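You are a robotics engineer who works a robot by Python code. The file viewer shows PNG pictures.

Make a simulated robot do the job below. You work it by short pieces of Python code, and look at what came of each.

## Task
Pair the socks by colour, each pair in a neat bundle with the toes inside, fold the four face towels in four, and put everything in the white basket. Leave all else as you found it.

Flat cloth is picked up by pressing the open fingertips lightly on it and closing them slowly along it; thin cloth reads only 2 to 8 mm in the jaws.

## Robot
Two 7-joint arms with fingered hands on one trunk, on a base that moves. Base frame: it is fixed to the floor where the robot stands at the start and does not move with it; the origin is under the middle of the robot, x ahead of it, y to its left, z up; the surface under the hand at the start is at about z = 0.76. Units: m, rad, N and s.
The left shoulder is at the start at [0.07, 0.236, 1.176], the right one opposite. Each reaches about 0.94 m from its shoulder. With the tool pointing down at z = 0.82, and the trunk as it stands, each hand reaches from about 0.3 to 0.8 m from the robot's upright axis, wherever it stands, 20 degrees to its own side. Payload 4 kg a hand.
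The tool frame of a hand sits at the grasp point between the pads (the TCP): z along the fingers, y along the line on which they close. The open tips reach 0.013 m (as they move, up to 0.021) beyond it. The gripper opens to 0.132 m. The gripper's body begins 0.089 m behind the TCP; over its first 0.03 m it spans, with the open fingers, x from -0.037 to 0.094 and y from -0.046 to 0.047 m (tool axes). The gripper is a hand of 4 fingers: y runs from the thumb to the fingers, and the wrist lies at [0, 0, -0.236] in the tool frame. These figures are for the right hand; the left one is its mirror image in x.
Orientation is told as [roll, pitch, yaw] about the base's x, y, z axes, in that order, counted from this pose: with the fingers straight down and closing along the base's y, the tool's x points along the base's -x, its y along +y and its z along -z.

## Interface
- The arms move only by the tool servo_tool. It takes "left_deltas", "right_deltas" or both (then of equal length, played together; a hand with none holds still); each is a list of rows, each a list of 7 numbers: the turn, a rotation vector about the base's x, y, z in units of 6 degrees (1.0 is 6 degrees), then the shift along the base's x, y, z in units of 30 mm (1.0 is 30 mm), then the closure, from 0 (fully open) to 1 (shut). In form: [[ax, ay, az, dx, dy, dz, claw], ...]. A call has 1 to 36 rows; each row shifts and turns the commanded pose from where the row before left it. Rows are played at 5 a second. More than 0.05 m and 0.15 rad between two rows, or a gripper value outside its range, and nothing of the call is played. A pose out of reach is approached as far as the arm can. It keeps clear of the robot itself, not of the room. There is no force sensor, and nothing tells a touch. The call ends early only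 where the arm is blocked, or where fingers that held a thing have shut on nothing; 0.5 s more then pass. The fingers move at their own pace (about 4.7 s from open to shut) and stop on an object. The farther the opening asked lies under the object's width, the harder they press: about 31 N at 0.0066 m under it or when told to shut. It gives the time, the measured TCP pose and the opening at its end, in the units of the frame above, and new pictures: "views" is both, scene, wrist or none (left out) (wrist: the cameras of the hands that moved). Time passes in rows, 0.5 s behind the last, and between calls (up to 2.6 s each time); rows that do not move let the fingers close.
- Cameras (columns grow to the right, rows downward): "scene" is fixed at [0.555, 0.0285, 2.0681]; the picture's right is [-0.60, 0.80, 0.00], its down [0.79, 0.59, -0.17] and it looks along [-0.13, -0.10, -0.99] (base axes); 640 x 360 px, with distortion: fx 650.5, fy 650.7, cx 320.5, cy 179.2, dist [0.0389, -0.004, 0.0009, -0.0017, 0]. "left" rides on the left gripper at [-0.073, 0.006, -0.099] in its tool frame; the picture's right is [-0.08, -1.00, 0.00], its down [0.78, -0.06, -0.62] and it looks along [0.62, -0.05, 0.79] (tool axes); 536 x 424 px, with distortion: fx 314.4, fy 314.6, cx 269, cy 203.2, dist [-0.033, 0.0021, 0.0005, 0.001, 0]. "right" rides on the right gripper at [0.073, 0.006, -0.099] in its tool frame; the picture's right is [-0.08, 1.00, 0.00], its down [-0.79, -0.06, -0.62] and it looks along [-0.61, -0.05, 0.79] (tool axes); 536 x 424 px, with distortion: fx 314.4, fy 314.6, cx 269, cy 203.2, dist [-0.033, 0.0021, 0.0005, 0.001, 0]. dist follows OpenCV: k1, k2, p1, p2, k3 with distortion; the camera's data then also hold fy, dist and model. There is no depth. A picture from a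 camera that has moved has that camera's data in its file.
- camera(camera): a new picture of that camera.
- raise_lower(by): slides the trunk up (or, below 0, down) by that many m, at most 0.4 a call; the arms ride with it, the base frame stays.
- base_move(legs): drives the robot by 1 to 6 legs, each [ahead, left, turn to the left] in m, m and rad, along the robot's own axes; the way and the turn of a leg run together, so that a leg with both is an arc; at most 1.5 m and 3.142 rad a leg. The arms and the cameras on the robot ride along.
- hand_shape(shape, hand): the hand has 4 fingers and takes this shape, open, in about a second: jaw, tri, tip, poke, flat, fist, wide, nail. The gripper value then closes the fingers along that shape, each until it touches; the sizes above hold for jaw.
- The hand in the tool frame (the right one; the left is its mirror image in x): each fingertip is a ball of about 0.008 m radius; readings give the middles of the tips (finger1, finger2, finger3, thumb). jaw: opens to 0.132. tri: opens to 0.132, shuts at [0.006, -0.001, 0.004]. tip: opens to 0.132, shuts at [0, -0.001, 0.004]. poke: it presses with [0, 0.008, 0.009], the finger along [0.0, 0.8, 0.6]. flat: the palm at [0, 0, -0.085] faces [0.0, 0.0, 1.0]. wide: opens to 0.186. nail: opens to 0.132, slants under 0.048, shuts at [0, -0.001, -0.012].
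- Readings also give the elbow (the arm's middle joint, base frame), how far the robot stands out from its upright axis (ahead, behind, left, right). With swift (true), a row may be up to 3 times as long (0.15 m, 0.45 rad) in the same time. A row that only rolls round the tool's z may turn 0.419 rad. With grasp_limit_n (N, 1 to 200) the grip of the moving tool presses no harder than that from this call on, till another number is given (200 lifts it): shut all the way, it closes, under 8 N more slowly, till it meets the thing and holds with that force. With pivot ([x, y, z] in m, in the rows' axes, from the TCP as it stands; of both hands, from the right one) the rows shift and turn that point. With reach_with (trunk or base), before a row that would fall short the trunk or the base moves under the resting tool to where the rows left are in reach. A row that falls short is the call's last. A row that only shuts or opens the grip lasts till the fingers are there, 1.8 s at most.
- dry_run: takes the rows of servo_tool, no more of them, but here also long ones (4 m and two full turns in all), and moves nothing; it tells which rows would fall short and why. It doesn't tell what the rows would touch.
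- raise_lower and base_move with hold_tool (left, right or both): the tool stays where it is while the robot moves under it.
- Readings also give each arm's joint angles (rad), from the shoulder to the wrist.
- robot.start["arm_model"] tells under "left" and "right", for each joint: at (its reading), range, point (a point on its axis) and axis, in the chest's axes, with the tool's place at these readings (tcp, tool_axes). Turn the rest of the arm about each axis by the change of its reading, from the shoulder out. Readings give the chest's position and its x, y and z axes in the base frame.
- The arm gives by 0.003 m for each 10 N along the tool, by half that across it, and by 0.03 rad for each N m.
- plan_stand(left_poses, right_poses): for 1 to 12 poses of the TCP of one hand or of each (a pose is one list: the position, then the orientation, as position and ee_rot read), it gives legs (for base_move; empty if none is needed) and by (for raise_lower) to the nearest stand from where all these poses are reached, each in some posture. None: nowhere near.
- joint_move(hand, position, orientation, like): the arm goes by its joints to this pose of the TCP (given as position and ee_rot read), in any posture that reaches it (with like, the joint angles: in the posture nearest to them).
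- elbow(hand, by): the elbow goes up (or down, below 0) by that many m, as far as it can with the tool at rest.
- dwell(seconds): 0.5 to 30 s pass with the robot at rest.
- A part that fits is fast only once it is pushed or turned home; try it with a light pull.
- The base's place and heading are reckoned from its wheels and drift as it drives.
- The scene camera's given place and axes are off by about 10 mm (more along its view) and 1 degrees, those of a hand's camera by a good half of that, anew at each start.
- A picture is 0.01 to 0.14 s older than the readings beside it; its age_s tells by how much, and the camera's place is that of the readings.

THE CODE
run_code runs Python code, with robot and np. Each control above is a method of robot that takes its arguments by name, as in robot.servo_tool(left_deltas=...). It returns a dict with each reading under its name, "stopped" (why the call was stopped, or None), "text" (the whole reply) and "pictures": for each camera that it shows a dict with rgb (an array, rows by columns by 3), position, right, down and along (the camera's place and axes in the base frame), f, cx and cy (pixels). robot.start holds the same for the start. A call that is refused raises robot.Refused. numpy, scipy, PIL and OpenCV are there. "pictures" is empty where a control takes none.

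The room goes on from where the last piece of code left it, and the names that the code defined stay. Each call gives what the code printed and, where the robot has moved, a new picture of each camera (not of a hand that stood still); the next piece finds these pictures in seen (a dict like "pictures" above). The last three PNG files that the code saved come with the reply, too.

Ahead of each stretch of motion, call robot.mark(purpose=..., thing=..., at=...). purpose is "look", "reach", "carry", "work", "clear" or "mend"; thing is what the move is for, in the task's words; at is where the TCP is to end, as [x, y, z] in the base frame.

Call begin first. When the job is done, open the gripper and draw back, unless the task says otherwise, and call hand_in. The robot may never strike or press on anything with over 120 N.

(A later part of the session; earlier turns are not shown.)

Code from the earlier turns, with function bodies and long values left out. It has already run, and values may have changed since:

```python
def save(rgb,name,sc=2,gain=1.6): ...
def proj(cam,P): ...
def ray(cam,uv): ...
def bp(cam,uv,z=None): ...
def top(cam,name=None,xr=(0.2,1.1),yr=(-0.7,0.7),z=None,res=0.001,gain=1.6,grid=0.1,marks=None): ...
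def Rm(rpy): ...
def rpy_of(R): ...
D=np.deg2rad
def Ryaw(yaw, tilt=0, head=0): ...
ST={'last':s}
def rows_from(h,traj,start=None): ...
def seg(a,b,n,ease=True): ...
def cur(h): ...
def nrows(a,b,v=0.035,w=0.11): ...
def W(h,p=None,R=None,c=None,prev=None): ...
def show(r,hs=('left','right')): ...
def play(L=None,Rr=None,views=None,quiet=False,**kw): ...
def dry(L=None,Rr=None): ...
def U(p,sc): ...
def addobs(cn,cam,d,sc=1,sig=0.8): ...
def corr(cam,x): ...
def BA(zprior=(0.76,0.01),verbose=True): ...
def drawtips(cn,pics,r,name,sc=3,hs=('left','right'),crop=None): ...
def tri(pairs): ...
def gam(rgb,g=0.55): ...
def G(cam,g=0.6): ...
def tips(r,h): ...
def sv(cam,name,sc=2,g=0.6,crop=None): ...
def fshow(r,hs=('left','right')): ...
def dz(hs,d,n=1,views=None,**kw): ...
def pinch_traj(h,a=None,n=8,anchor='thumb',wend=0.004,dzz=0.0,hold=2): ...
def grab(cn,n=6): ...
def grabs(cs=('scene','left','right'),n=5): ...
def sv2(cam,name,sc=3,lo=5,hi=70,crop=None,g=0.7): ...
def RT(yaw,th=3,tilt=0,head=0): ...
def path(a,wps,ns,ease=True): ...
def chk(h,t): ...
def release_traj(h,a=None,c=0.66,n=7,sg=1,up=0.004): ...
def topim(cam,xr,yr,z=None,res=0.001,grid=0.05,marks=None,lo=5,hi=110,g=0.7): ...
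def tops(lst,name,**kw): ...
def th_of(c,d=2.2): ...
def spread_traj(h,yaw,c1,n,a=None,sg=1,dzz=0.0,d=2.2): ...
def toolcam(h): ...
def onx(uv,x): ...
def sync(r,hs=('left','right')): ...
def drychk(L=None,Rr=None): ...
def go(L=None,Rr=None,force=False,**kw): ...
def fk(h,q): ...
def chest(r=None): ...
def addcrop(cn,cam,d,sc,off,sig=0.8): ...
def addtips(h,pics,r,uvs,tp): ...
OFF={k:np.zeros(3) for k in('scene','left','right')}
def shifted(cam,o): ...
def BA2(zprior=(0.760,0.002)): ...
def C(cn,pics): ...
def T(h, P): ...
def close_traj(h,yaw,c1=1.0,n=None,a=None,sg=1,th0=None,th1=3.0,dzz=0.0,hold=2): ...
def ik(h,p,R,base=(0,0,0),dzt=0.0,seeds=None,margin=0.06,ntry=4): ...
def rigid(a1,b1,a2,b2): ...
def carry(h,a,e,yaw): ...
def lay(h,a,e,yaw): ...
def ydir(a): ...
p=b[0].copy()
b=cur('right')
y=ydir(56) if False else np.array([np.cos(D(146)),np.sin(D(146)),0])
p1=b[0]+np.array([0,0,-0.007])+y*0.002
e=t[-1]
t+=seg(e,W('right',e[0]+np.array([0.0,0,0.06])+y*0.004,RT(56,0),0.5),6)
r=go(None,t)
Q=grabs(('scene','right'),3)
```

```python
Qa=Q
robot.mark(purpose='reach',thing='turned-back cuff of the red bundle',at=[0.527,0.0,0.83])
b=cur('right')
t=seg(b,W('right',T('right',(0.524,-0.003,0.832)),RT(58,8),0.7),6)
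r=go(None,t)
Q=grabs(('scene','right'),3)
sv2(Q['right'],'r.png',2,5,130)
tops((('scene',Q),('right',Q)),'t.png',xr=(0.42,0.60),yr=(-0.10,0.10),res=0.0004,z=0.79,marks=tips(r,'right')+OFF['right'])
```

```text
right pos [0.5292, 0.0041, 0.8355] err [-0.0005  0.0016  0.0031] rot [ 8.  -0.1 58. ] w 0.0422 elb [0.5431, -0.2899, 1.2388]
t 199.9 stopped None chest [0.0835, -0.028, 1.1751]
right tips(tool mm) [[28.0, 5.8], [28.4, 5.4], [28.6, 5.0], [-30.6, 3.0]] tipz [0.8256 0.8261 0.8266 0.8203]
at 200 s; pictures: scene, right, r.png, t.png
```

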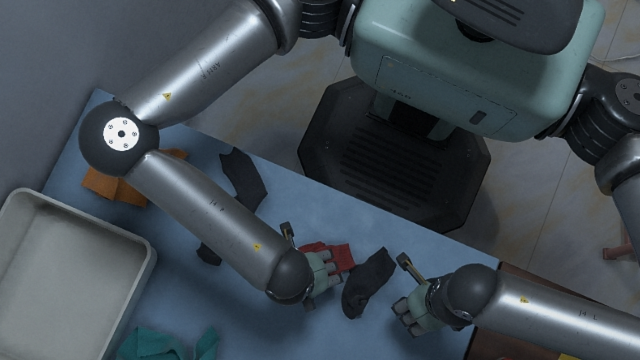

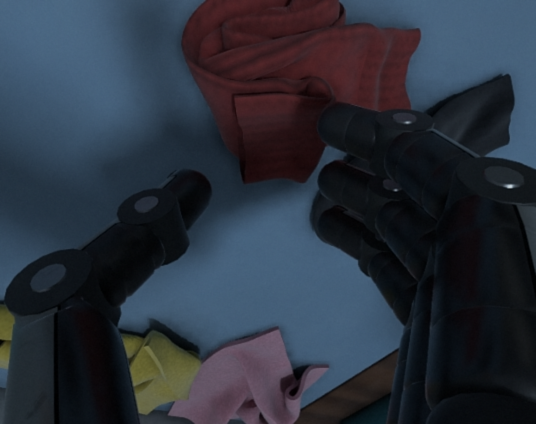

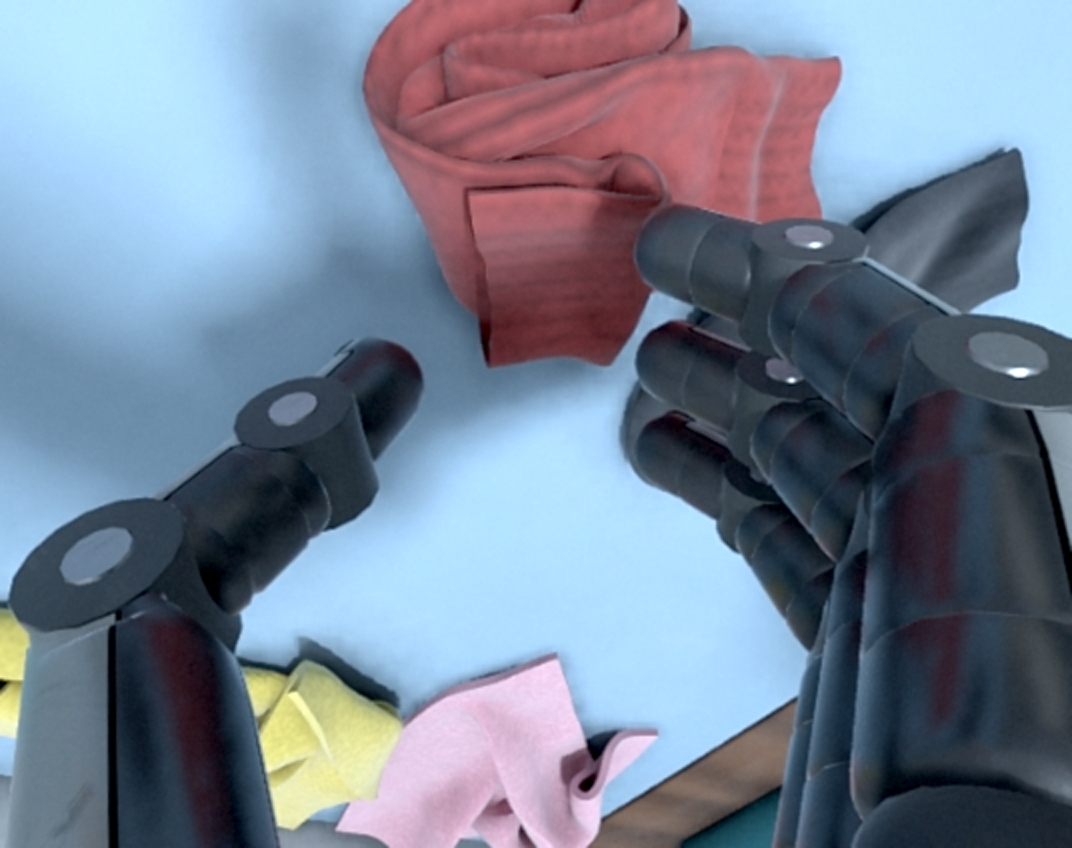

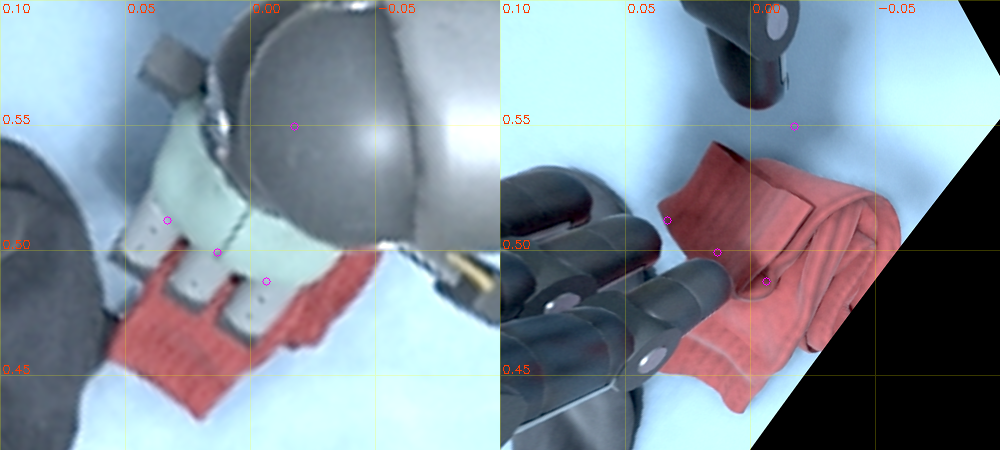

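```python
ca=C('right',Qa); cb=C('right',Q)
for n,ua,ub in (('hem right corner',(253,218),(467,189)),('hem fold left',(438,364),(610,364)),('inner cuff right',(639,89),(839,57)),('hem left corner',(322,345),(488,366)),('far fold right',(197,135),(364,85))):
    print(n,tri([(ca,np.array(ua)/2),(cb,np.array(ub)/2)]))
```

```text
hem right corner [ 0.51486051 -0.02956817  0.80643022]
hem fold left [0.51756251 0.03661329 0.79169692]
inner cuff right [0.42440697 0.01585746 0.76536753]
hem left corner [0.54024224 0.00998507 0.79529082]
far fold right [ 0.52154984 -0.05327764  0.78221264]
at 200 s; pictures: none, as the robot has not moved
```

```python
def thumbW(h,P,R,c):
    """waypoint that puts the thumb ball's middle at true point P"""
    loc=np.array([0,-(0.010+0.066*(1-c)),0.003])
    return (T(h,np.array(P)-R@loc)-np.array([0,0.0013,0.003 if h=='right' else 0.0013]),R,c)
robot.mark(purpose='work',thing='smooth the red cuff forward',at=[0.43,0.065,0.82])
R=RT(57,14); c=0.42
b=cur('right')
t=path(b,[thumbW('right',(0.551,-0.021,0.815),R,c),thumbW('right',(0.546,-0.018,0.801),R,c),thumbW('right',(0.515,0.002,0.805),R,c),thumbW('right',(0.485,0.022,0.807),R,c),thumbW('right',(0.463,0.037,0.803),R,c)],[6,3,4,4,3])
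r=go(None,t)
Q=grabs(('scene','right'),3)
sv2(Q['right'],'r.png',2,5,130)
```

```text
right pos [0.4299, 0.0676, 0.8178] err [-0.0001  0.0013  0.0029] rot [13.7 -0.3 57.1] w 0.0748 elb [0.5511, -0.2388, 1.208]
t 204.9 stopped None chest [0.0834, -0.028, 1.176]
right tips(tool mm) [[45.9, 4.7], [45.7, 5.0], [46.3, 4.9], [-48.0, 2.8]] tipz [0.816  0.8158 0.8161 0.7957]
at 205 s; pictures: scene, right, r.png
```

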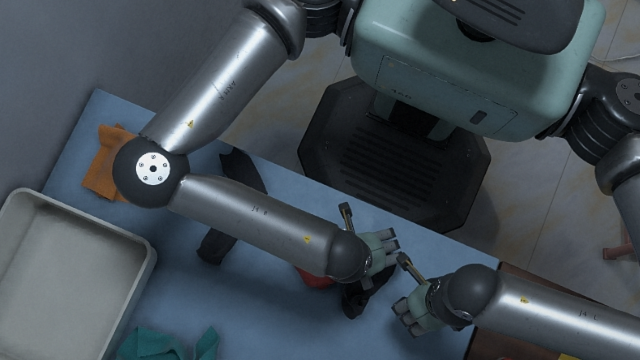

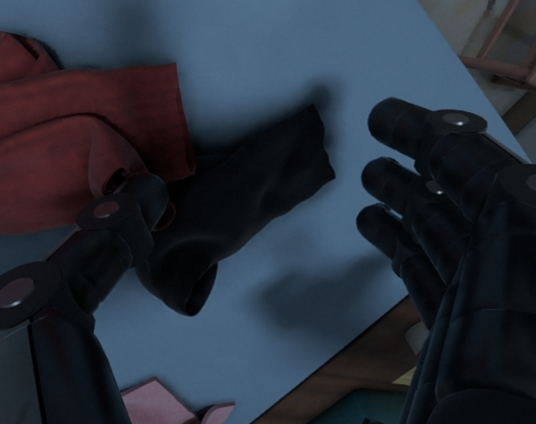

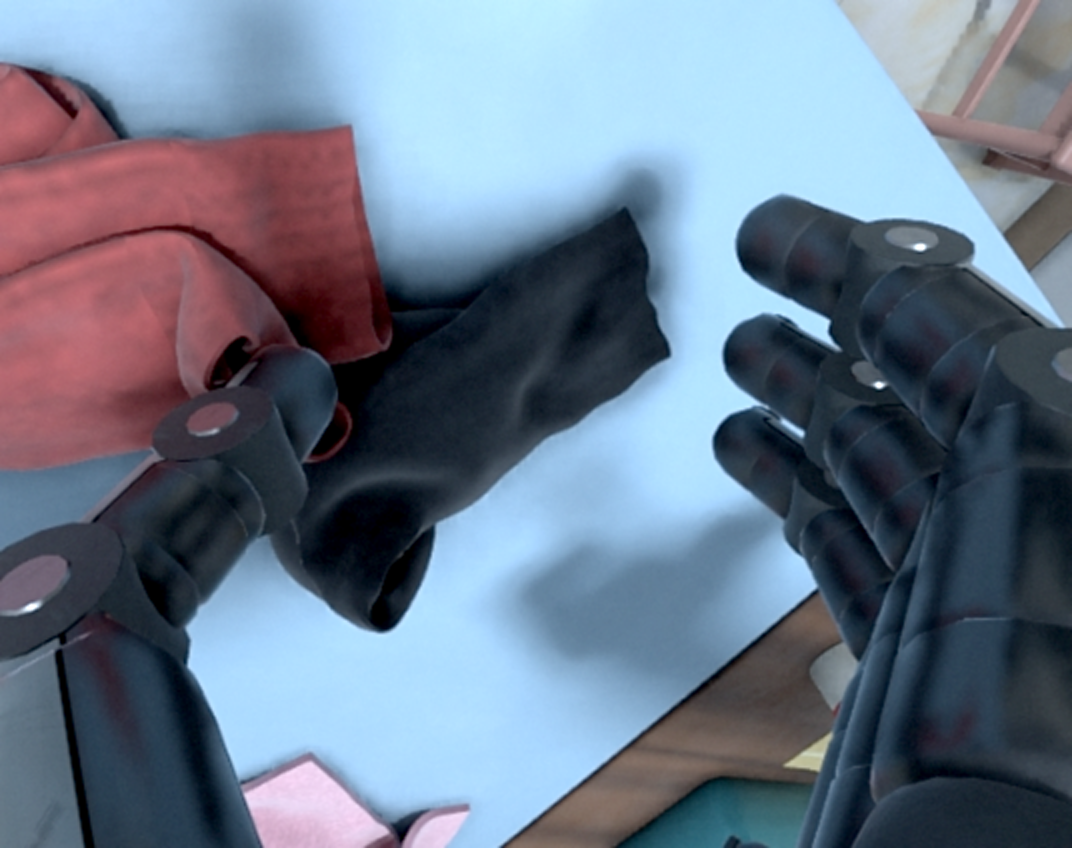

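```python
b=cur('right'); R=RT(57,14); c=0.42
t=path(b,[thumbW('right',(0.448,0.046,0.794),R,c),thumbW('right',(0.430,0.056,0.786),R,c),thumbW('right',(0.422,0.060,0.805),R,c)],[3,3,2])
r=go(None,t,quiet=True)
robot.mark(purpose='reach',thing='red sock bundle',at=[0.495,0.005,0.85])
b=cur('right')
t=path(b,[W('right',T('right',(0.42,0.06,0.85)),RT(57,8),0.3),W('right',T('right',(0.490,0.005,0.85)),RT(58,2),0.05)],[3,5])
r=go(None,t)
Q=grabs(('scene','right'),3)
sv2(Q['right'],'r.png',2,5,130)
tops((('scene',Q),('right',Q)),'t.png',xr=(0.40,0.58),yr=(-0.10,0.10),res=0.0004,z=0.775,marks=tips(r,'right')+OFF['right'])
```

```text
DRY: right hand would fall short: row 8 (row 8: the arm would meet the other arm; short by 0.011 m and 0.0 rad; the last pose is in reach with the trunk moved by -0.05 m; with reach_with the robot looks for a place from which the rows are in reach)
right fingertips at the last pose, as now bent (base frame): [[0.337, 0.096, 0.826], [0.35, 0.116, 0.826], [0.362, 0.135, 0.826], [0.427, 0.066, 0.806]]
Traceback (most recent call last):
  File "code86", line 3, in <module>
    r=go(None,t,quiet=True)
  File "code31", line 22, in go
    if not drychk(L,Rr) and not force: raise Exception('not in reach; nothing moved')
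                                       ^^^^^^^^^^^^^^^^^^^^^^^^^^^^^^^^^^^^^^^^^^^^^^
Exception: not in reach; nothing moved
at 205 s; pictures: scene
```

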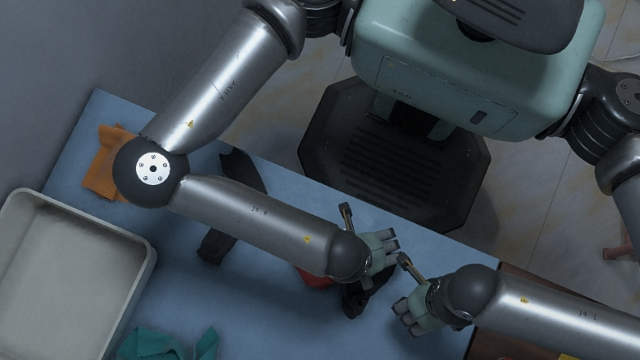

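```python
robot.mark(purpose='work',thing='smooth the red cuff forward',at=[0.40,0.09,0.82])
b=cur('right'); R=RT(57,14); c=0.42
t=path(b,[thumbW('right',(0.448,0.046,0.794),R,c),thumbW('right',(0.430,0.056,0.786),R,c),thumbW('right',(0.422,0.060,0.805),R,c)],[3,3,2])
a=cur('left'); L=seg(a,W('left',(0.45,0.25,0.90)),6)
r=go(L,t,quiet=True)
robot.mark(purpose='reach',thing='red sock bundle',at=[0.495,0.005,0.85])
b=cur('right')
t=path(b,[W('right',T('right',(0.42,0.06,0.85)),RT(57,8),0.3),W('right',T('right',(0.490,0.005,0.85)),RT(58,2),0.05)],[3,5])
r=go(None,t)
Q=grabs(('scene','right'),3)
sv2(Q['right'],'r.png',2,5,130)
tops((('scene',Q),('right',Q)),'t.png',xr=(0.40,0.58),yr=(-0.10,0.10),res=0.0004,z=0.775,marks=tips(r,'right')+OFF['right'])
```

```text
right pos [0.4947, 0.0117, 0.8537] err [-0.001   0.0012  0.0033] rot [ 2.1  0.1 57.9] w 0.1102 elb [0.5432, -0.2621, 1.2578]
t 209.7 stopped None chest [0.0833, -0.0277, 1.1795]
right tips(tool mm) [[66.4, 5.3], [65.3, 5.9], [65.7, 5.0], [-65.7, 3.8]] tipz [0.8429 0.8422 0.8431 0.8395]
at 210 s; pictures: scene, right, left, r.png, t.png
```

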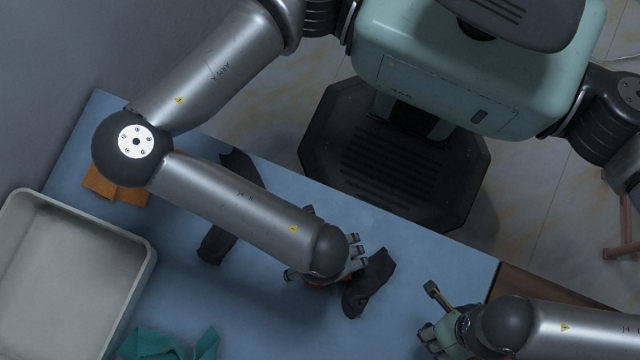

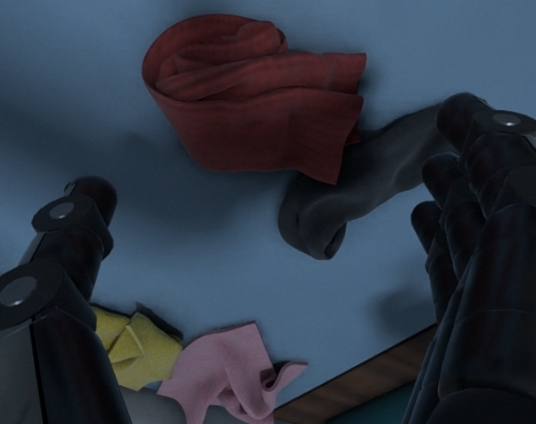

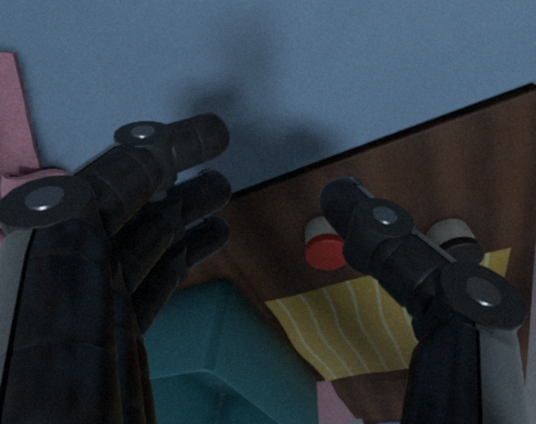

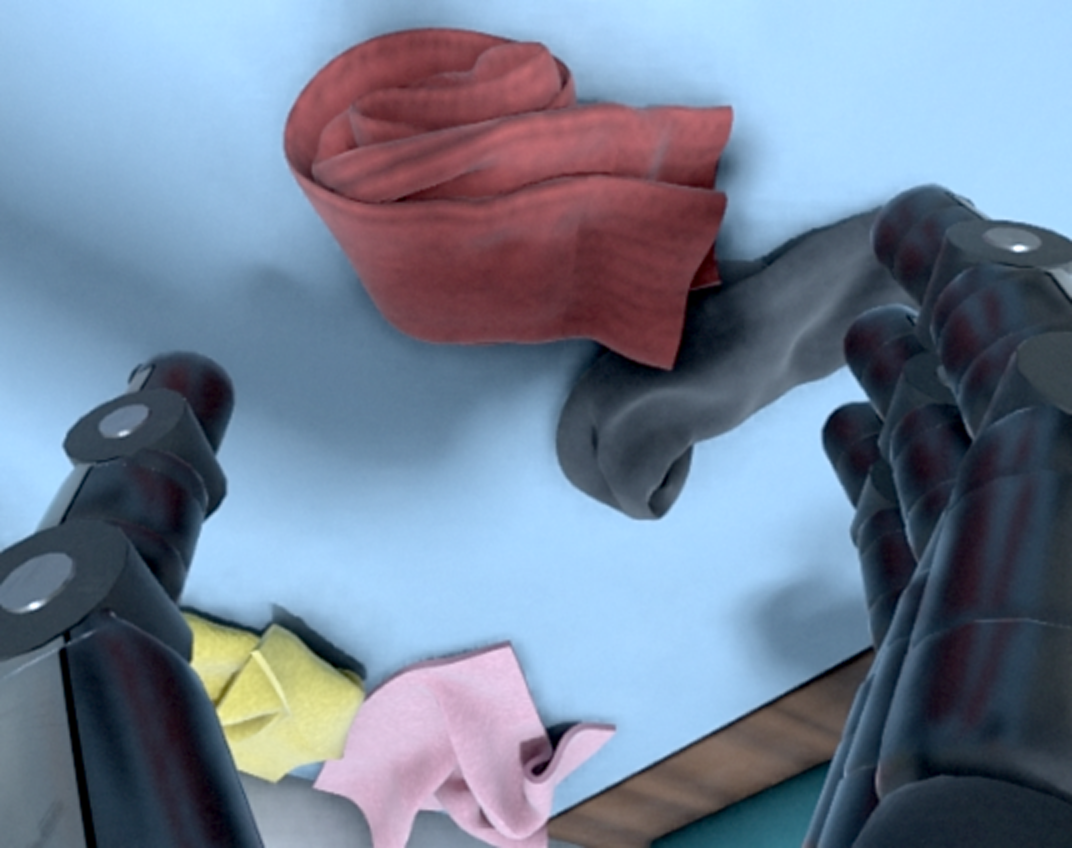

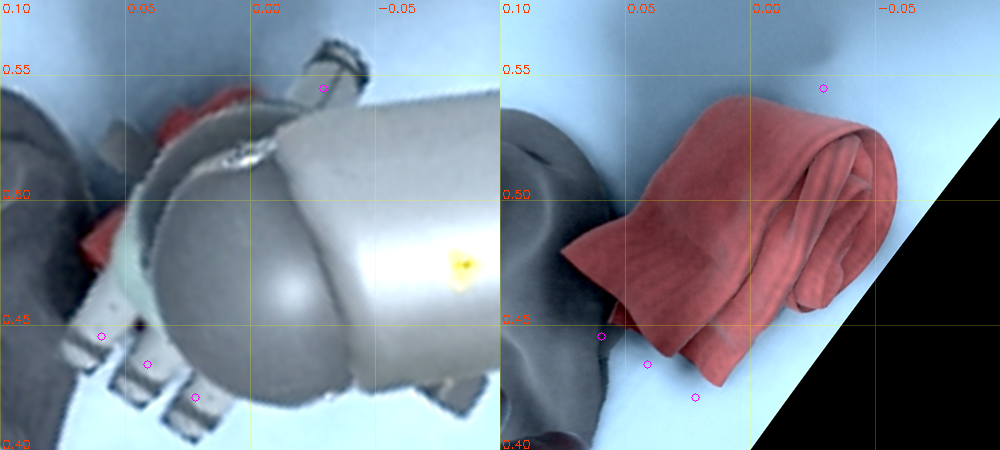

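```python
robot.mark(purpose='reach',thing='red sock bundle',at=[0.507,0.004,0.777])
b=cur('right')
p=T('right',(0.5025,-0.003,0.777)); p[1]-=0.001
t=path(b,[W('right',p+np.array([0,0,0.03]),RT(60,1),0.2),W('right',p,RT(60,1),0.25)],[3,4])
e=t[-1]
for i in range(1,17):
    t.append((p+np.array([-0.002,0.001,0])*i/16,RT(60,1+2*i/16),0.25+0.75*i/16))
t+=[t[-1]]*2
r=go(None,t,grasp_limit_n=10)
robot.mark(purpose='carry',thing='red sock bundle',at=[0.935,-0.405,0.79])
b=cur('right')
t=seg(b,W('right',b[0]+np.array([0.02,-0.02,0.07]),RT(54,2),1.0),5)
r=go(None,t)
Q=grabs(('scene','right'),3)
sv2(Q['right'],'r.png',2,5,130)
```

```text
right pos [0.5058, 0.0046, 0.781] err [-0.0004  0.0021  0.0036] rot [ 2.8 -0.3 59.8] w 0.0075 elb [0.5502, -0.2621, 1.208]
t 215.4 stopped None chest [0.0831, -0.0277, 1.1795]
right tips(tool mm) [[7.8, 7.0], [16.6, 5.4], [7.0, 6.5], [-23.4, 4.3]] tipz [0.7663 0.7684 0.767  0.7676]
right pos [0.526, -0.0165, 0.8506] err [-0.0002  0.001   0.0032] rot [ 1.9  0.  54.2] w 0.0065 elb [0.5399, -0.2928, 1.2541]
t 217.6 stopped None chest [0.0831, -0.0279, 1.1792]
right tips(tool mm) [[4.8, 6.0], [14.8, 6.0], [4.9, 6.3], [-19.5, 3.7]] tipz [0.8368 0.8371 0.8365 0.8383]
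at 221 s; pictures: scene, right, r.png
```

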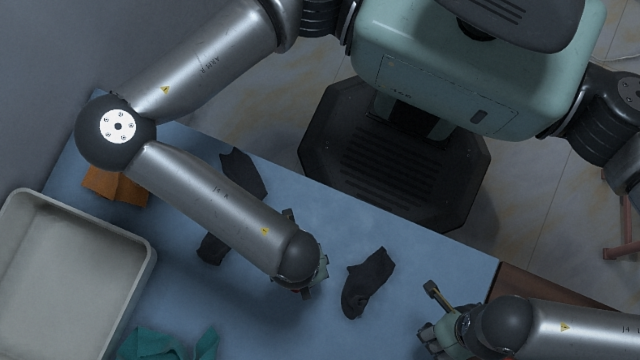

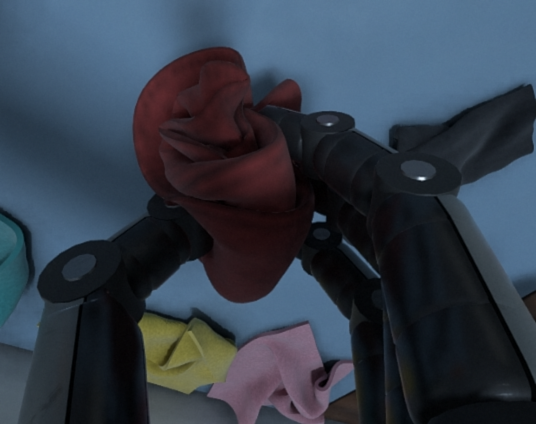

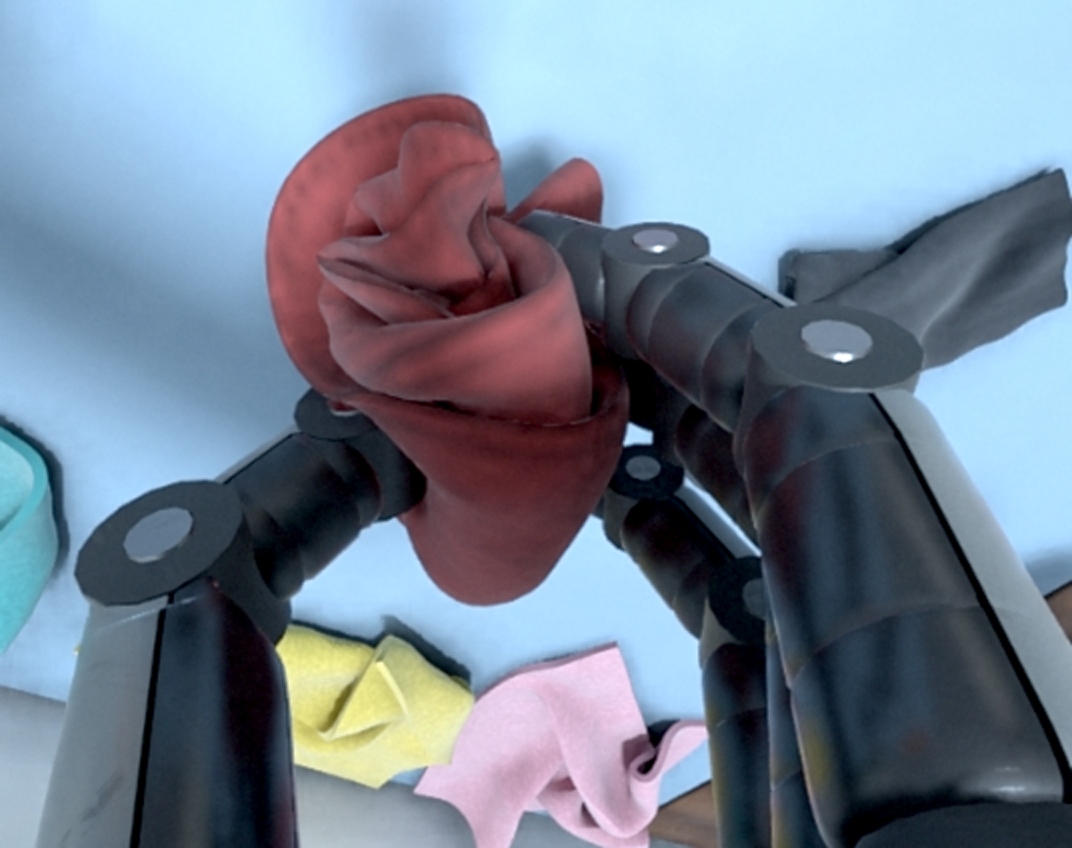

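```python
def UV(u,v,z):
    a=D(13.5); return np.array([u*np.cos(a)-v*np.sin(a),u*np.sin(a)+v*np.cos(a),z])
def toUV(P):
    a=D(13.5); P=np.array(P,float); return np.stack([P[...,0]*np.cos(a)+P[...,1]*np.sin(a),-P[...,0]*np.sin(a)+P[...,1]*np.cos(a)],-1)
print(Ryaw(13,15,13)[:,2])
b=cur('right')
t=path(b,[W('right',(0.62,-0.14,0.945),RT(42,1,4,0),1.0),W('right',(0.80,-0.33,0.955),RT(22,0,13,5),1.0),W('right',T('right',UV(0.785,-0.585,0.90)),RT(13.5,0,18,10),1.0)],[5,7,5])
r=go(None,t); print(r['text'])
Q=grabs(('scene','right'),3)
sv2(Q['right'],'r.png',2,5,160)
```

```text
[ 0.25218553  0.05822162 -0.96592583]
right pos [0.9063, -0.3788, 0.9027] err [0.0007 0.0013 0.0023] rot [ -1.1 -18.2  13.6] w 0.0065 elb [0.516, -0.3879, 1.2291]
t 225.0 stopped None chest [0.0837, -0.0293, 1.179]
right tips(tool mm) [[4.1, 4.7], [14.8, 6.0], [4.7, 5.7], [-17.3, 4.1]] tipz [0.8832 0.8884 0.8965 0.8911]
t: 225.0
left_position: [0.4497, 0.2502, 0.9027]
left_ee_rot: [0.049, 0.0, -1.834]
left_gripper_width: 0.0357
left_shape: jaw
left_fingertips: [[-0.0227, 0.0259, 0.0052], [0.0005, 0.0251, 0.0051], [0.0225, 0.0252, 0.0049], [-0.0003, -0.0271, 0.003]]
left_joint angles: [2.037, 0.752, -2.005, 2.255, -1.248, 0.15, 2.529]
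left_elbow: [0.2832, 0.4862, 1.2898]
right_position: [0.9063, -0.3788, 0.9027]
right_ee_rot: [-0.019, -0.318, 0.237]
right_gripper_width: 0.0065
right_shape: jaw
right_fingertips: [[0.0222, 0.0041, 0.0047], [0.0011, 0.0148, 0.006], [-0.0232, 0.0047, 0.0057], [0.0001, -0.0173, 0.0041]]
right_joint angles: [1.82, 0.744, -2.187, 0.771, -1.038, 0.394, 0.161]
right_elbow: [0.516, -0.3879, 1.2291]
right joints allow a turn about the tool's z of: [3.316, -3.316]
trunk travel left (down, up): [-0.659, 0.281]
robot x, y, heading: [0.0804, -0.0294, 0.239]
stands out: [0.76, 0.29, 0.53, 0.59]
chest position: [0.0837, -0.0293, 1.179]
chest axes: [[0.9713, 0.2377, -0.0036], [-0.2377, 0.9713, 0.0008], [0.0037, 0.0, 1.0]]
at 229 s; pictures: scene, right, r.png
```

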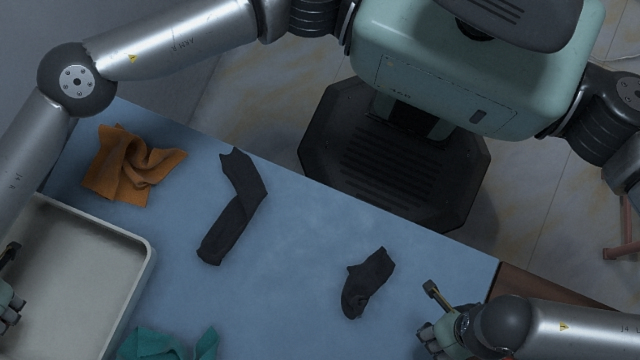

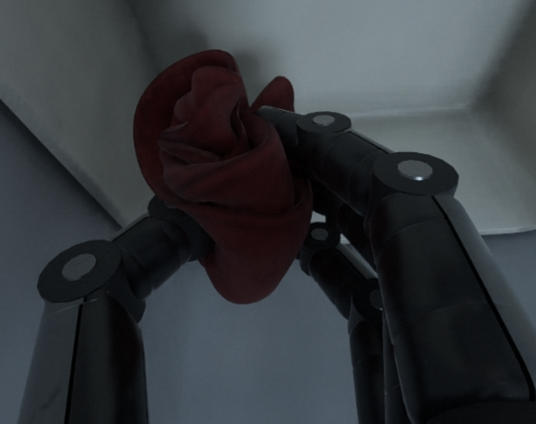

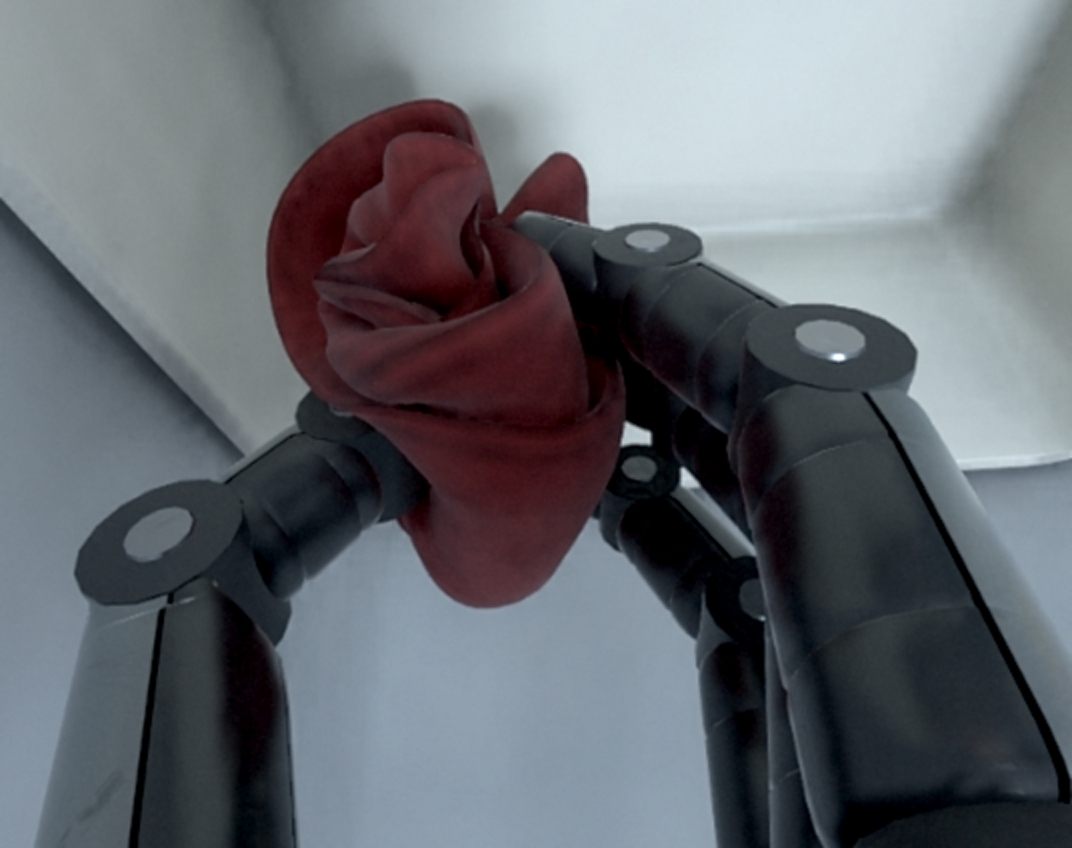

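```python
cam=C('right',Q); cs=C('scene',Q)
for n,uv,z in (('floor far edge',(720,232),0.766),('floor far-left corner',(945,212),0.766),('floor left edge',(1050,30),0.766),('floor right edge',(250,20),0.766),('floor right edge',(300,130),0.766),('rim right outer',(5,205),0.87),('rim right outer',(240,452),0.87),('rim right inner',(5,165),0.873),('rim far',(1000,466),0.873)):
    P=bp(cam,[np.array(uv)/2],z)[0]; print(n,np.round(P,3),np.round(toUV(P),3))
for n,uv,z in (('rim near-left',(150,248),0.873),('rim near',(80,214),0.873),('rim near',(40,197),0.873),('floor near-left',(137,268),0.766),('floor near',(70,228),0.766),('floor left',(100,340),0.766),('rim left',(112,345),0.873)):
    P=bp(cs,[uv],z)[0]; print(n,np.round(P,3),np.round(toUV(P),3))
print(toUV(r['right_elbow']))
sv2(Q['scene'],'s.png',4,5,160,crop=(0,110,260,360))
```

```text
floor far edge [ 0.966 -0.293  0.766] [ 0.871 -0.511]
floor far-left corner [ 0.941 -0.205  0.766] [ 0.867 -0.419]
floor left edge [ 0.87  -0.22   0.766] [ 0.795 -0.417]
floor right edge [ 0.908 -0.471  0.766] [ 0.773 -0.67 ]
floor right edge [ 0.944 -0.461  0.766] [ 0.811 -0.668]
rim right outer [ 0.9   -0.492  0.87 ] [ 0.76  -0.688]
rim right outer [ 0.995 -0.466  0.87 ] [ 0.858 -0.685]
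rim right inner [ 0.887 -0.484  0.873] [ 0.75  -0.678]
rim far [ 0.964 -0.211  0.873] [ 0.888 -0.431]
rim near-left [ 0.665 -0.261  0.873] [ 0.586 -0.409]
rim near [ 0.694 -0.402  0.873] [ 0.581 -0.553]
rim near [ 0.714 -0.48   0.873] [ 0.583 -0.633]
floor near-left [ 0.721 -0.282  0.766] [ 0.635 -0.442]
floor near [ 0.74  -0.437  0.766] [ 0.618 -0.598]
floor left [ 0.868 -0.249  0.766] [ 0.786 -0.444]
rim left [ 0.836 -0.203  0.873] [ 0.765 -0.393]
[ 0.41118942 -0.4976401 ]
at 229 s; pictures: s.png
```

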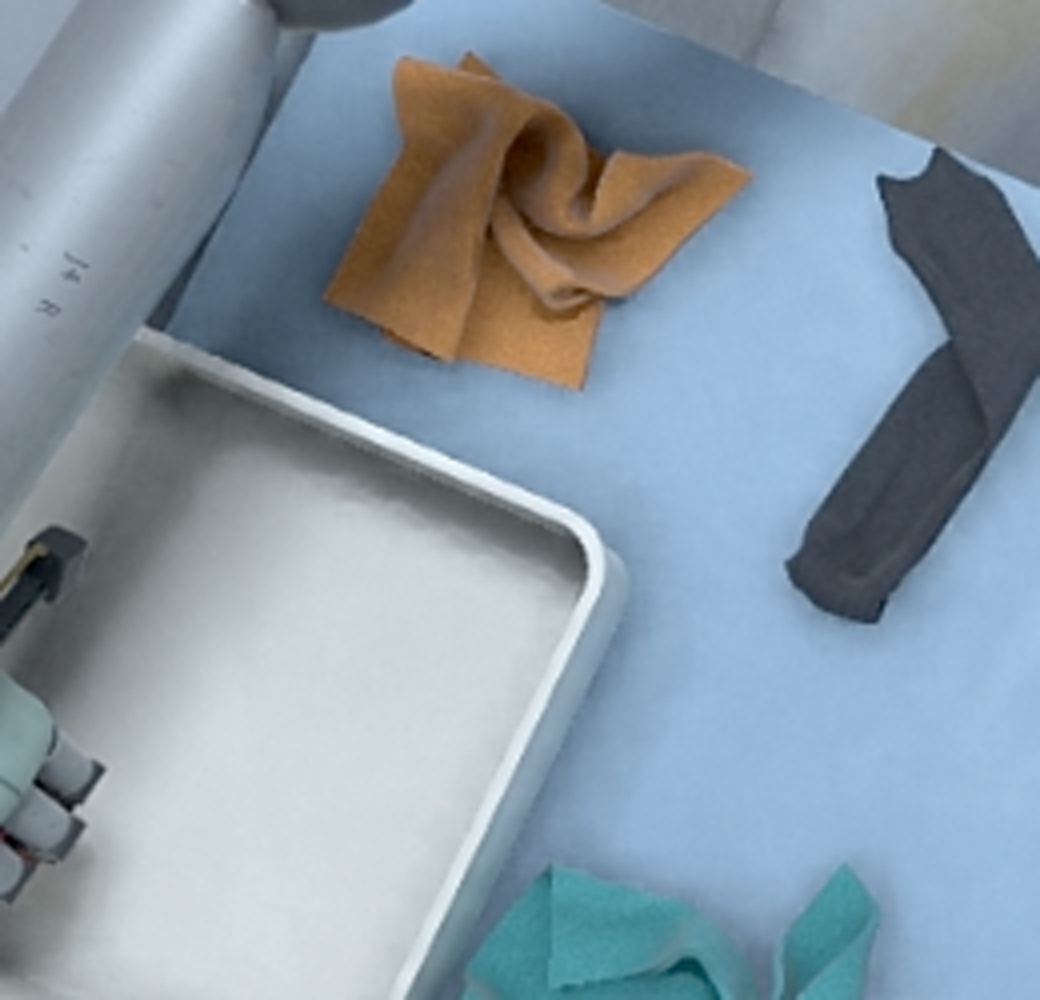

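```python
b=cur('right')
R=RT(13.5,0,21,12)
p=T('right',UV(0.808,-0.592,0.790))
t=seg(b,W('right',p,R,1.0),8)
r=go(None,t,quiet=True)
robot.mark(purpose='clear',thing='red sock bundle',at=[0.88,-0.36,0.92])
vdir=UV(0,1,0); t=[]
for i in range(1,13):
    c=1-0.62*i/12
    t.append((p+vdir*0.020*i/12+np.array([0,0,-0.003*min(1,i/5)]),R,c))
t+=[t[-1]]
e=t[-1]
t+=path(e,[W('right',e[0]-R[:,2]*0.05+vdir*0.002,R,0.33),W('right',T('right',UV(0.775,-0.56,0.90)),RT(13.5,0,14,12),0.33)],[4,4])
r=go(None,t)
Q=grabs(('scene','right'),3)
sv2(Q['right'],'r.png',2,5,130)
```

```text
right pos [0.8898, -0.3567, 0.9032] err [-0.0002  0.0014  0.0028] rot [ -0.6 -14.2  13.6] w 0.087 elb [0.5198, -0.377, 1.233]
t 237.7 stopped None chest [0.084, -0.0289, 1.179]
right tips(tool mm) [[52.8, 5.6], [52.1, 4.5], [52.0, 5.9], [-53.2, 4.0]] tipz [0.8834 0.8903 0.8947 0.8918]
at 238 s; pictures: scene, right, r.png
```

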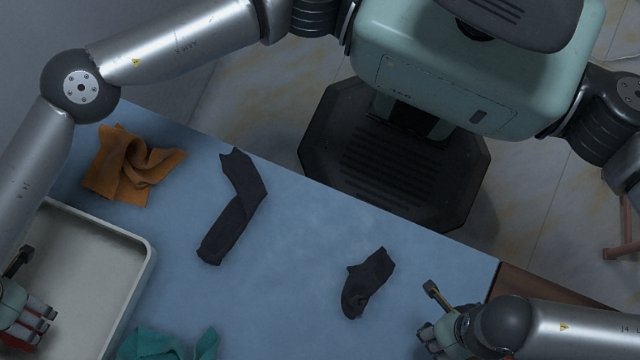

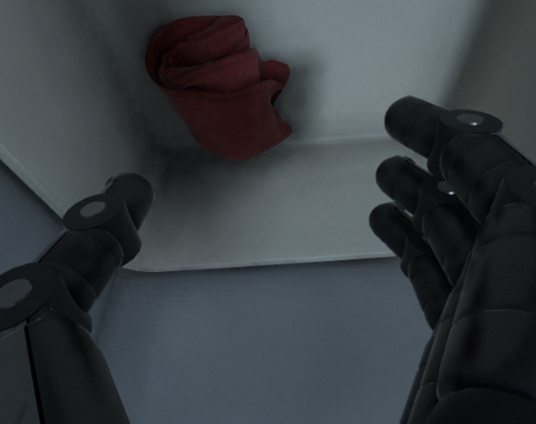

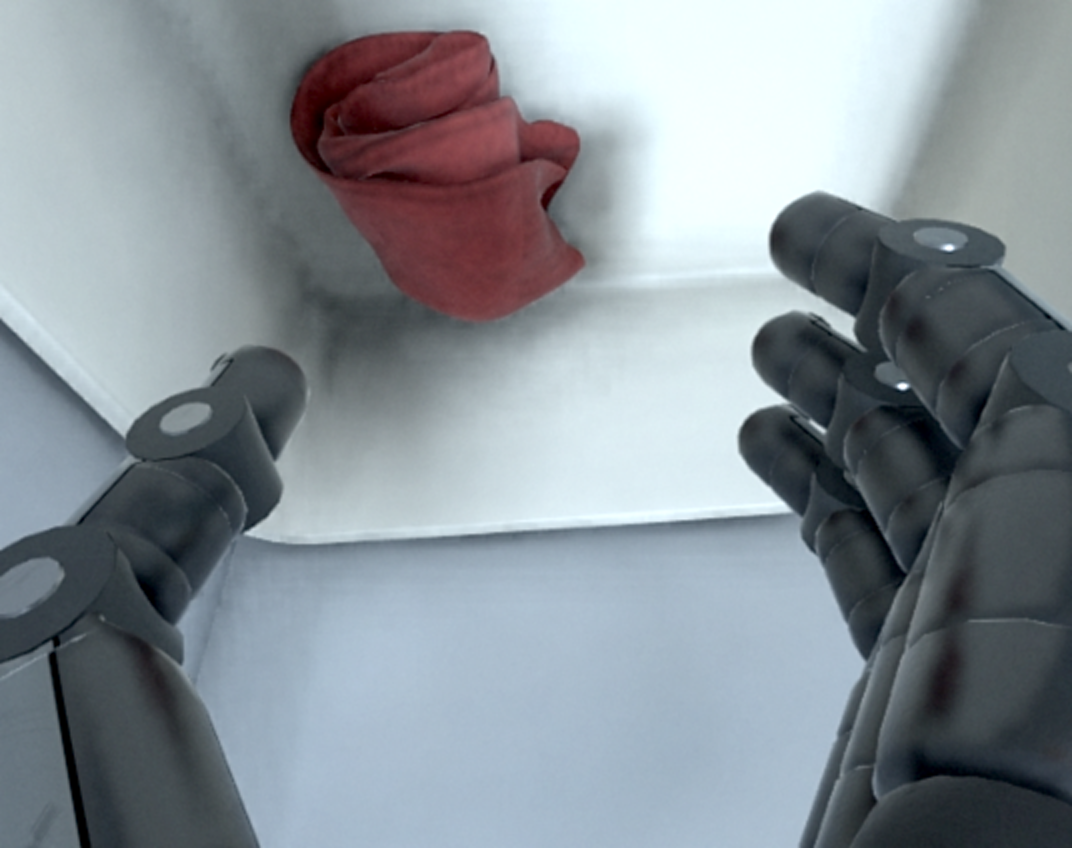

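```python
Q=grabs(('scene',),8)
tops((('scene',Q),),'t.png',xr=(0.32,0.72),yr=(-0.40,0.22),res=0.0005,z=0.765,lo=10,hi=90)
```

```text
at 238 s; pictures: t.png
```

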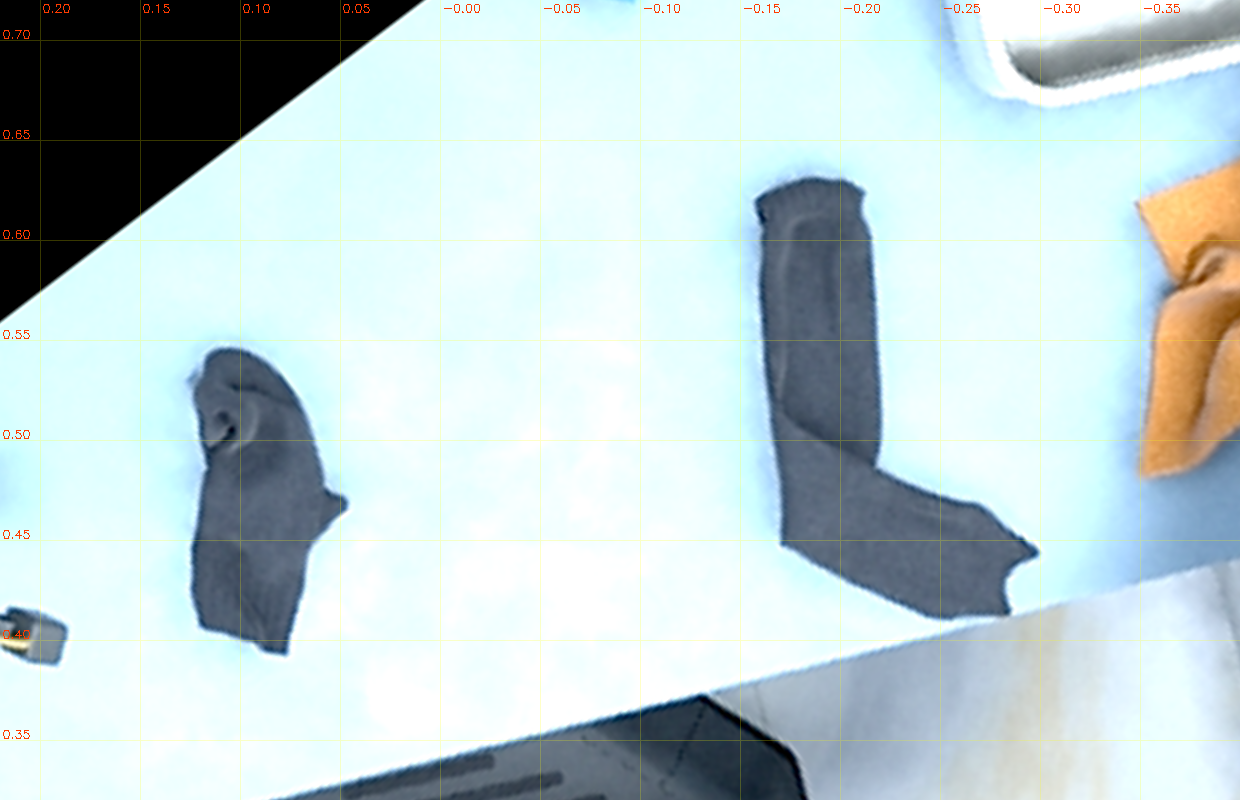

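```python
am=robot.start['arm_model']
for h in ('left','right'):
    print(h,[j['range'] for j in am[h]['joints']] if 'joints' in am[h] else am[h])
def pinchW(h,thumb_xy,yaw,c=0.74,z=0.80,th=3):
    y=np.array([np.cos(D(yaw+90)),np.sin(D(yaw+90))])
    P=np.array(thumb_xy)+y*(0.010+0.066*(1-c))
    q=T(h,(P[0],P[1],z)); q[2]=z; q[1]-=0.001
    return (q,RT(yaw,th),c)
b=cur('right')
t=path(b,[W('right',(0.80,-0.33,0.94),RT(8,0,8,10),0.5),W('right',(0.58,-0.26,0.91),RT(-8,2),0.7),pinchW('right',(0.432,-0.272),-18,0.76,0.80)],[4,7,7])
print(dry(None,t)['text'])
a=cur('left')
L=path(a,[W('left',(0.44,0.15,0.86)),pinchW('left',(0.4085,0.0955),255,0.74,0.80)],[4,4])
print(dry(L,None)['text'])
print(dry(L,t)['text'] if len(L)==len(t) else drychk(L,t))
```

```text
left {'at': [2.23123, 0.36984, -2.00678, 1.91585, -1.18909, 0.51836, -1.62438], 'range': [[-1.15192, 2.96706], [-0.40143, 2.56563], [-2.56563, 2.56563], [0.03491, 2.51327], [-1.46608, 1.46608], [-2.00713, 2.00713], [-3.00197, 3.00197]], 'point': [[0.0658, 0.1633, 0.0004], [0.0658, 0.2366, 0.0003], [0.1424, 0.2743, 0.0601], [0.3372, 0.3358, 0.1957], [0.4314, 0.0803, 0.1226], [0.4703, 0.0821, 0.0545], [0.4704, 0.0817, -0.0005]], 'axis': [[0.0, -1.0, 0.0009], [-0.6162, 0.0007, 0.7876], [-0.7343, -0.362, -0.5742], [0.4384, 0.393, -0.8083], [-0.8664, -0.0547, -0.4964], [-0.0588, 0.9982, -0.0075], [-0.0015, 0.0074, 1.0]], 'slides': [False, False, False, False, False, False, False], 'tcp': [0.4707, 0.0804, -0.1819], 'tool_axes': [[-1.0, -0.0052, -0.0015], [-0.0052, 1.0, -0.0074], [0.0015, -0.0074, -1.0]]}
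right {'at': [2.13628, 0.90897, -2.24606, 1.86558, -1.27374, 0.25901, 0.88349], 'range': [[-1.15192, 2.96706], [-0.40143, 2.56563], [-2.56563, 2.56563], [0.03491, 2.51327], [-1.46608, 1.46608], [-2.00713, 2.00713], [-3.00197, 3.00197]], 'point': [[0.0658, -0.1612, 0.0007], [0.0658, -0.2344, 0.0007], [0.1198, -0.3166, 0.0353], [0.2725, -0.4933, 0.1099], [0.4831, -0.3198, 0.0387], [0.4988, -0.3329, -0.0371], [0.499, -0.3331, -0.0921]], 'axis': [[0.0, -1.0, 0.0009], [0.5387, -0.0008, -0.8425], [0.5178, -0.7886, 0.3318], [-0.0051, 0.385, 0.9229], [0.744, -0.6152, 0.2607], [0.6374, 0.7706, -0.0008], [0.0031, -0.0037, -1.0]], 'slides': [False, False, False, False, False, False, False], 'tcp': [0.4995, -0.3338, -0.2734], 'tool_axes': [[-1.0, 0.0038, -0.0031], [0.0038, 1.0, -0.0036], [0.0031, -0.0037, -1.0]]}
every row is in reach
right fingertips at the last pose, as now bent (base frame): [[0.439, -0.184, 0.8], [0.461, -0.191, 0.8], [0.483, -0.199, 0.799], [0.429, -0.292, 0.796]]
every row is in reach
left fingertips at the last pose, as now bent (base frame): [[0.454, 0.06, 0.798], [0.459, 0.082, 0.798], [0.465, 0.105, 0.798], [0.409, 0.096, 0.797]]
True
at 238 s; pictures: scene
```

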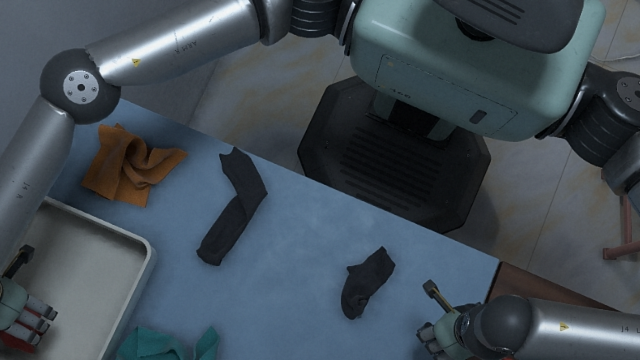

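```python
robot.mark(purpose='reach',thing='black socks',at=[0.445,-0.24,0.80])
b=cur('right')
t=path(b,[W('right',(0.80,-0.33,0.94),RT(8,0,8,10),0.5),W('right',(0.58,-0.26,0.90),RT(-8,2),0.7),pinchW('right',(0.432,-0.272),-18,0.76,0.80)],[4,7,7])
a=cur('left')
L=[a]*6+path(a,[W('left',(0.44,0.15,0.86)),pinchW('left',(0.4085,0.0955),255,0.74,0.80)],[4,4])
r=go(L,t[:14]); print(r['stands out'],toUV(r['right_elbow']),r['right_joint angles'])
rest=t[14:]
```

```text
left pos [0.4354, 0.0886, 0.8015] err [-0.0004  0.0011  0.0015] rot [   2.7   -0.2 -105. ] w 0.0357 elb [0.409, 0.3512, 1.2309]
right pos [0.5088, -0.2484, 0.8593] err [-0.0006  0.0018  0.0025] rot [  2.6   0.  -12.2] w 0.0367 elb [0.4062, -0.5198, 1.235]
t 241.6 stopped None chest [0.0831, -0.0299, 1.1794]
left tips(tool mm) [[25.9, 5.2], [25.1, 5.1], [25.2, 4.9], [-27.1, 3.0]] tipz [0.7896 0.7896 0.7897 0.7892]
right tips(tool mm) [[25.9, 5.3], [25.9, 6.5], [25.4, 5.2], [-26.4, 2.8]] tipz [0.8472 0.846  0.8472 0.8473]
[0.48, 0.29, 0.37, 0.63] [ 0.27363176 -0.60026339] [2.103, 1.229, -2.211, 2.381, -1.311, 0.021, 1.552]
at 242 s; pictures: scene, right, left
```

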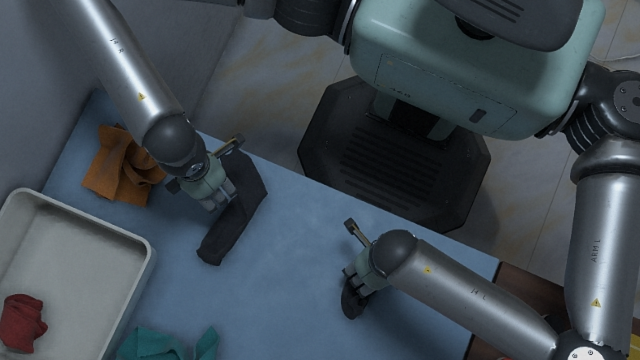

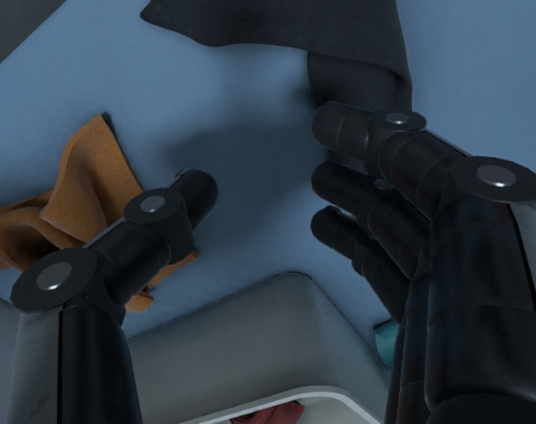

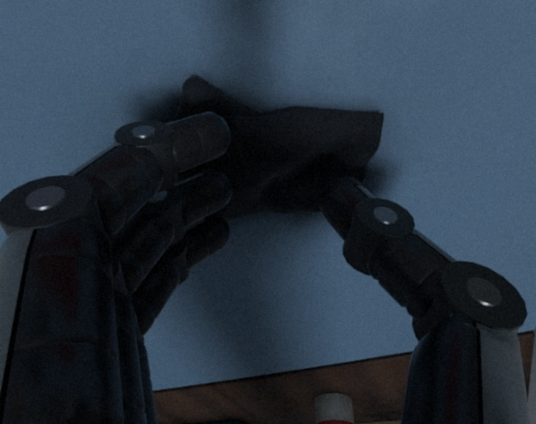

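```python
r=robot.elbow(hand='right',by=0.12); print(r['text']); ST['last']=r; print(toUV(r['right_elbow']))
Q=grabs(('scene','left'),5)
sv2(Q['left'],'l.png',2,5,70)
tops((('scene',Q),('left',Q)),'t.png',xr=(0.36,0.58),yr=(0.0,0.18),res=0.0004,z=0.764,marks=tips(r,'left')+OFF['left'],hi=70)
```

```text
t: 242.5
left_position: [0.4351, 0.0893, 0.8019]
left_ee_rot: [0.047, -0.003, -1.832]
left_gripper_width: 0.0357
left_shape: jaw
left_fingertips: [[-0.0227, 0.0259, 0.0052], [0.0005, 0.0251, 0.0051], [0.0225, 0.0252, 0.0049], [-0.0003, -0.0271, 0.003]]
left_joint angles: [1.759, 0.244, -1.991, 2.143, -1.145, -0.089, 2.918]
left_elbow: [0.409, 0.3518, 1.2319]
right_position: [0.5092, -0.2482, 0.8597]
right_ee_rot: [0.045, -0.002, -0.213]
right_gripper_width: 0.0367
right_shape: jaw
right_fingertips: [[0.0228, 0.0259, 0.0053], [0.0, 0.0259, 0.0065], [-0.0229, 0.0254, 0.0052], [-0.0005, -0.0264, 0.0028]]
right_joint angles: [2.361, 1.127, -2.543, 2.388, -1.143, 0.044, 1.567]
right_elbow: [0.4071, -0.5071, 1.279]
right hand out of reach, approached as far as the arm can: row 1
trunk travel left (down, up): [-0.659, 0.281]
robot x, y, heading: [0.0804, -0.0294, 0.239]
stands out: [0.48, 0.29, 0.37, 0.62]
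chest position: [0.0829, -0.0296, 1.1793]
chest axes: [[0.9713, 0.2377, -0.003], [-0.2377, 0.9713, 0.001], [0.0032, -0.0002, 1.0]]
[ 0.27747165 -0.58812439]
at 243 s; pictures: scene, l.png, t.png
```

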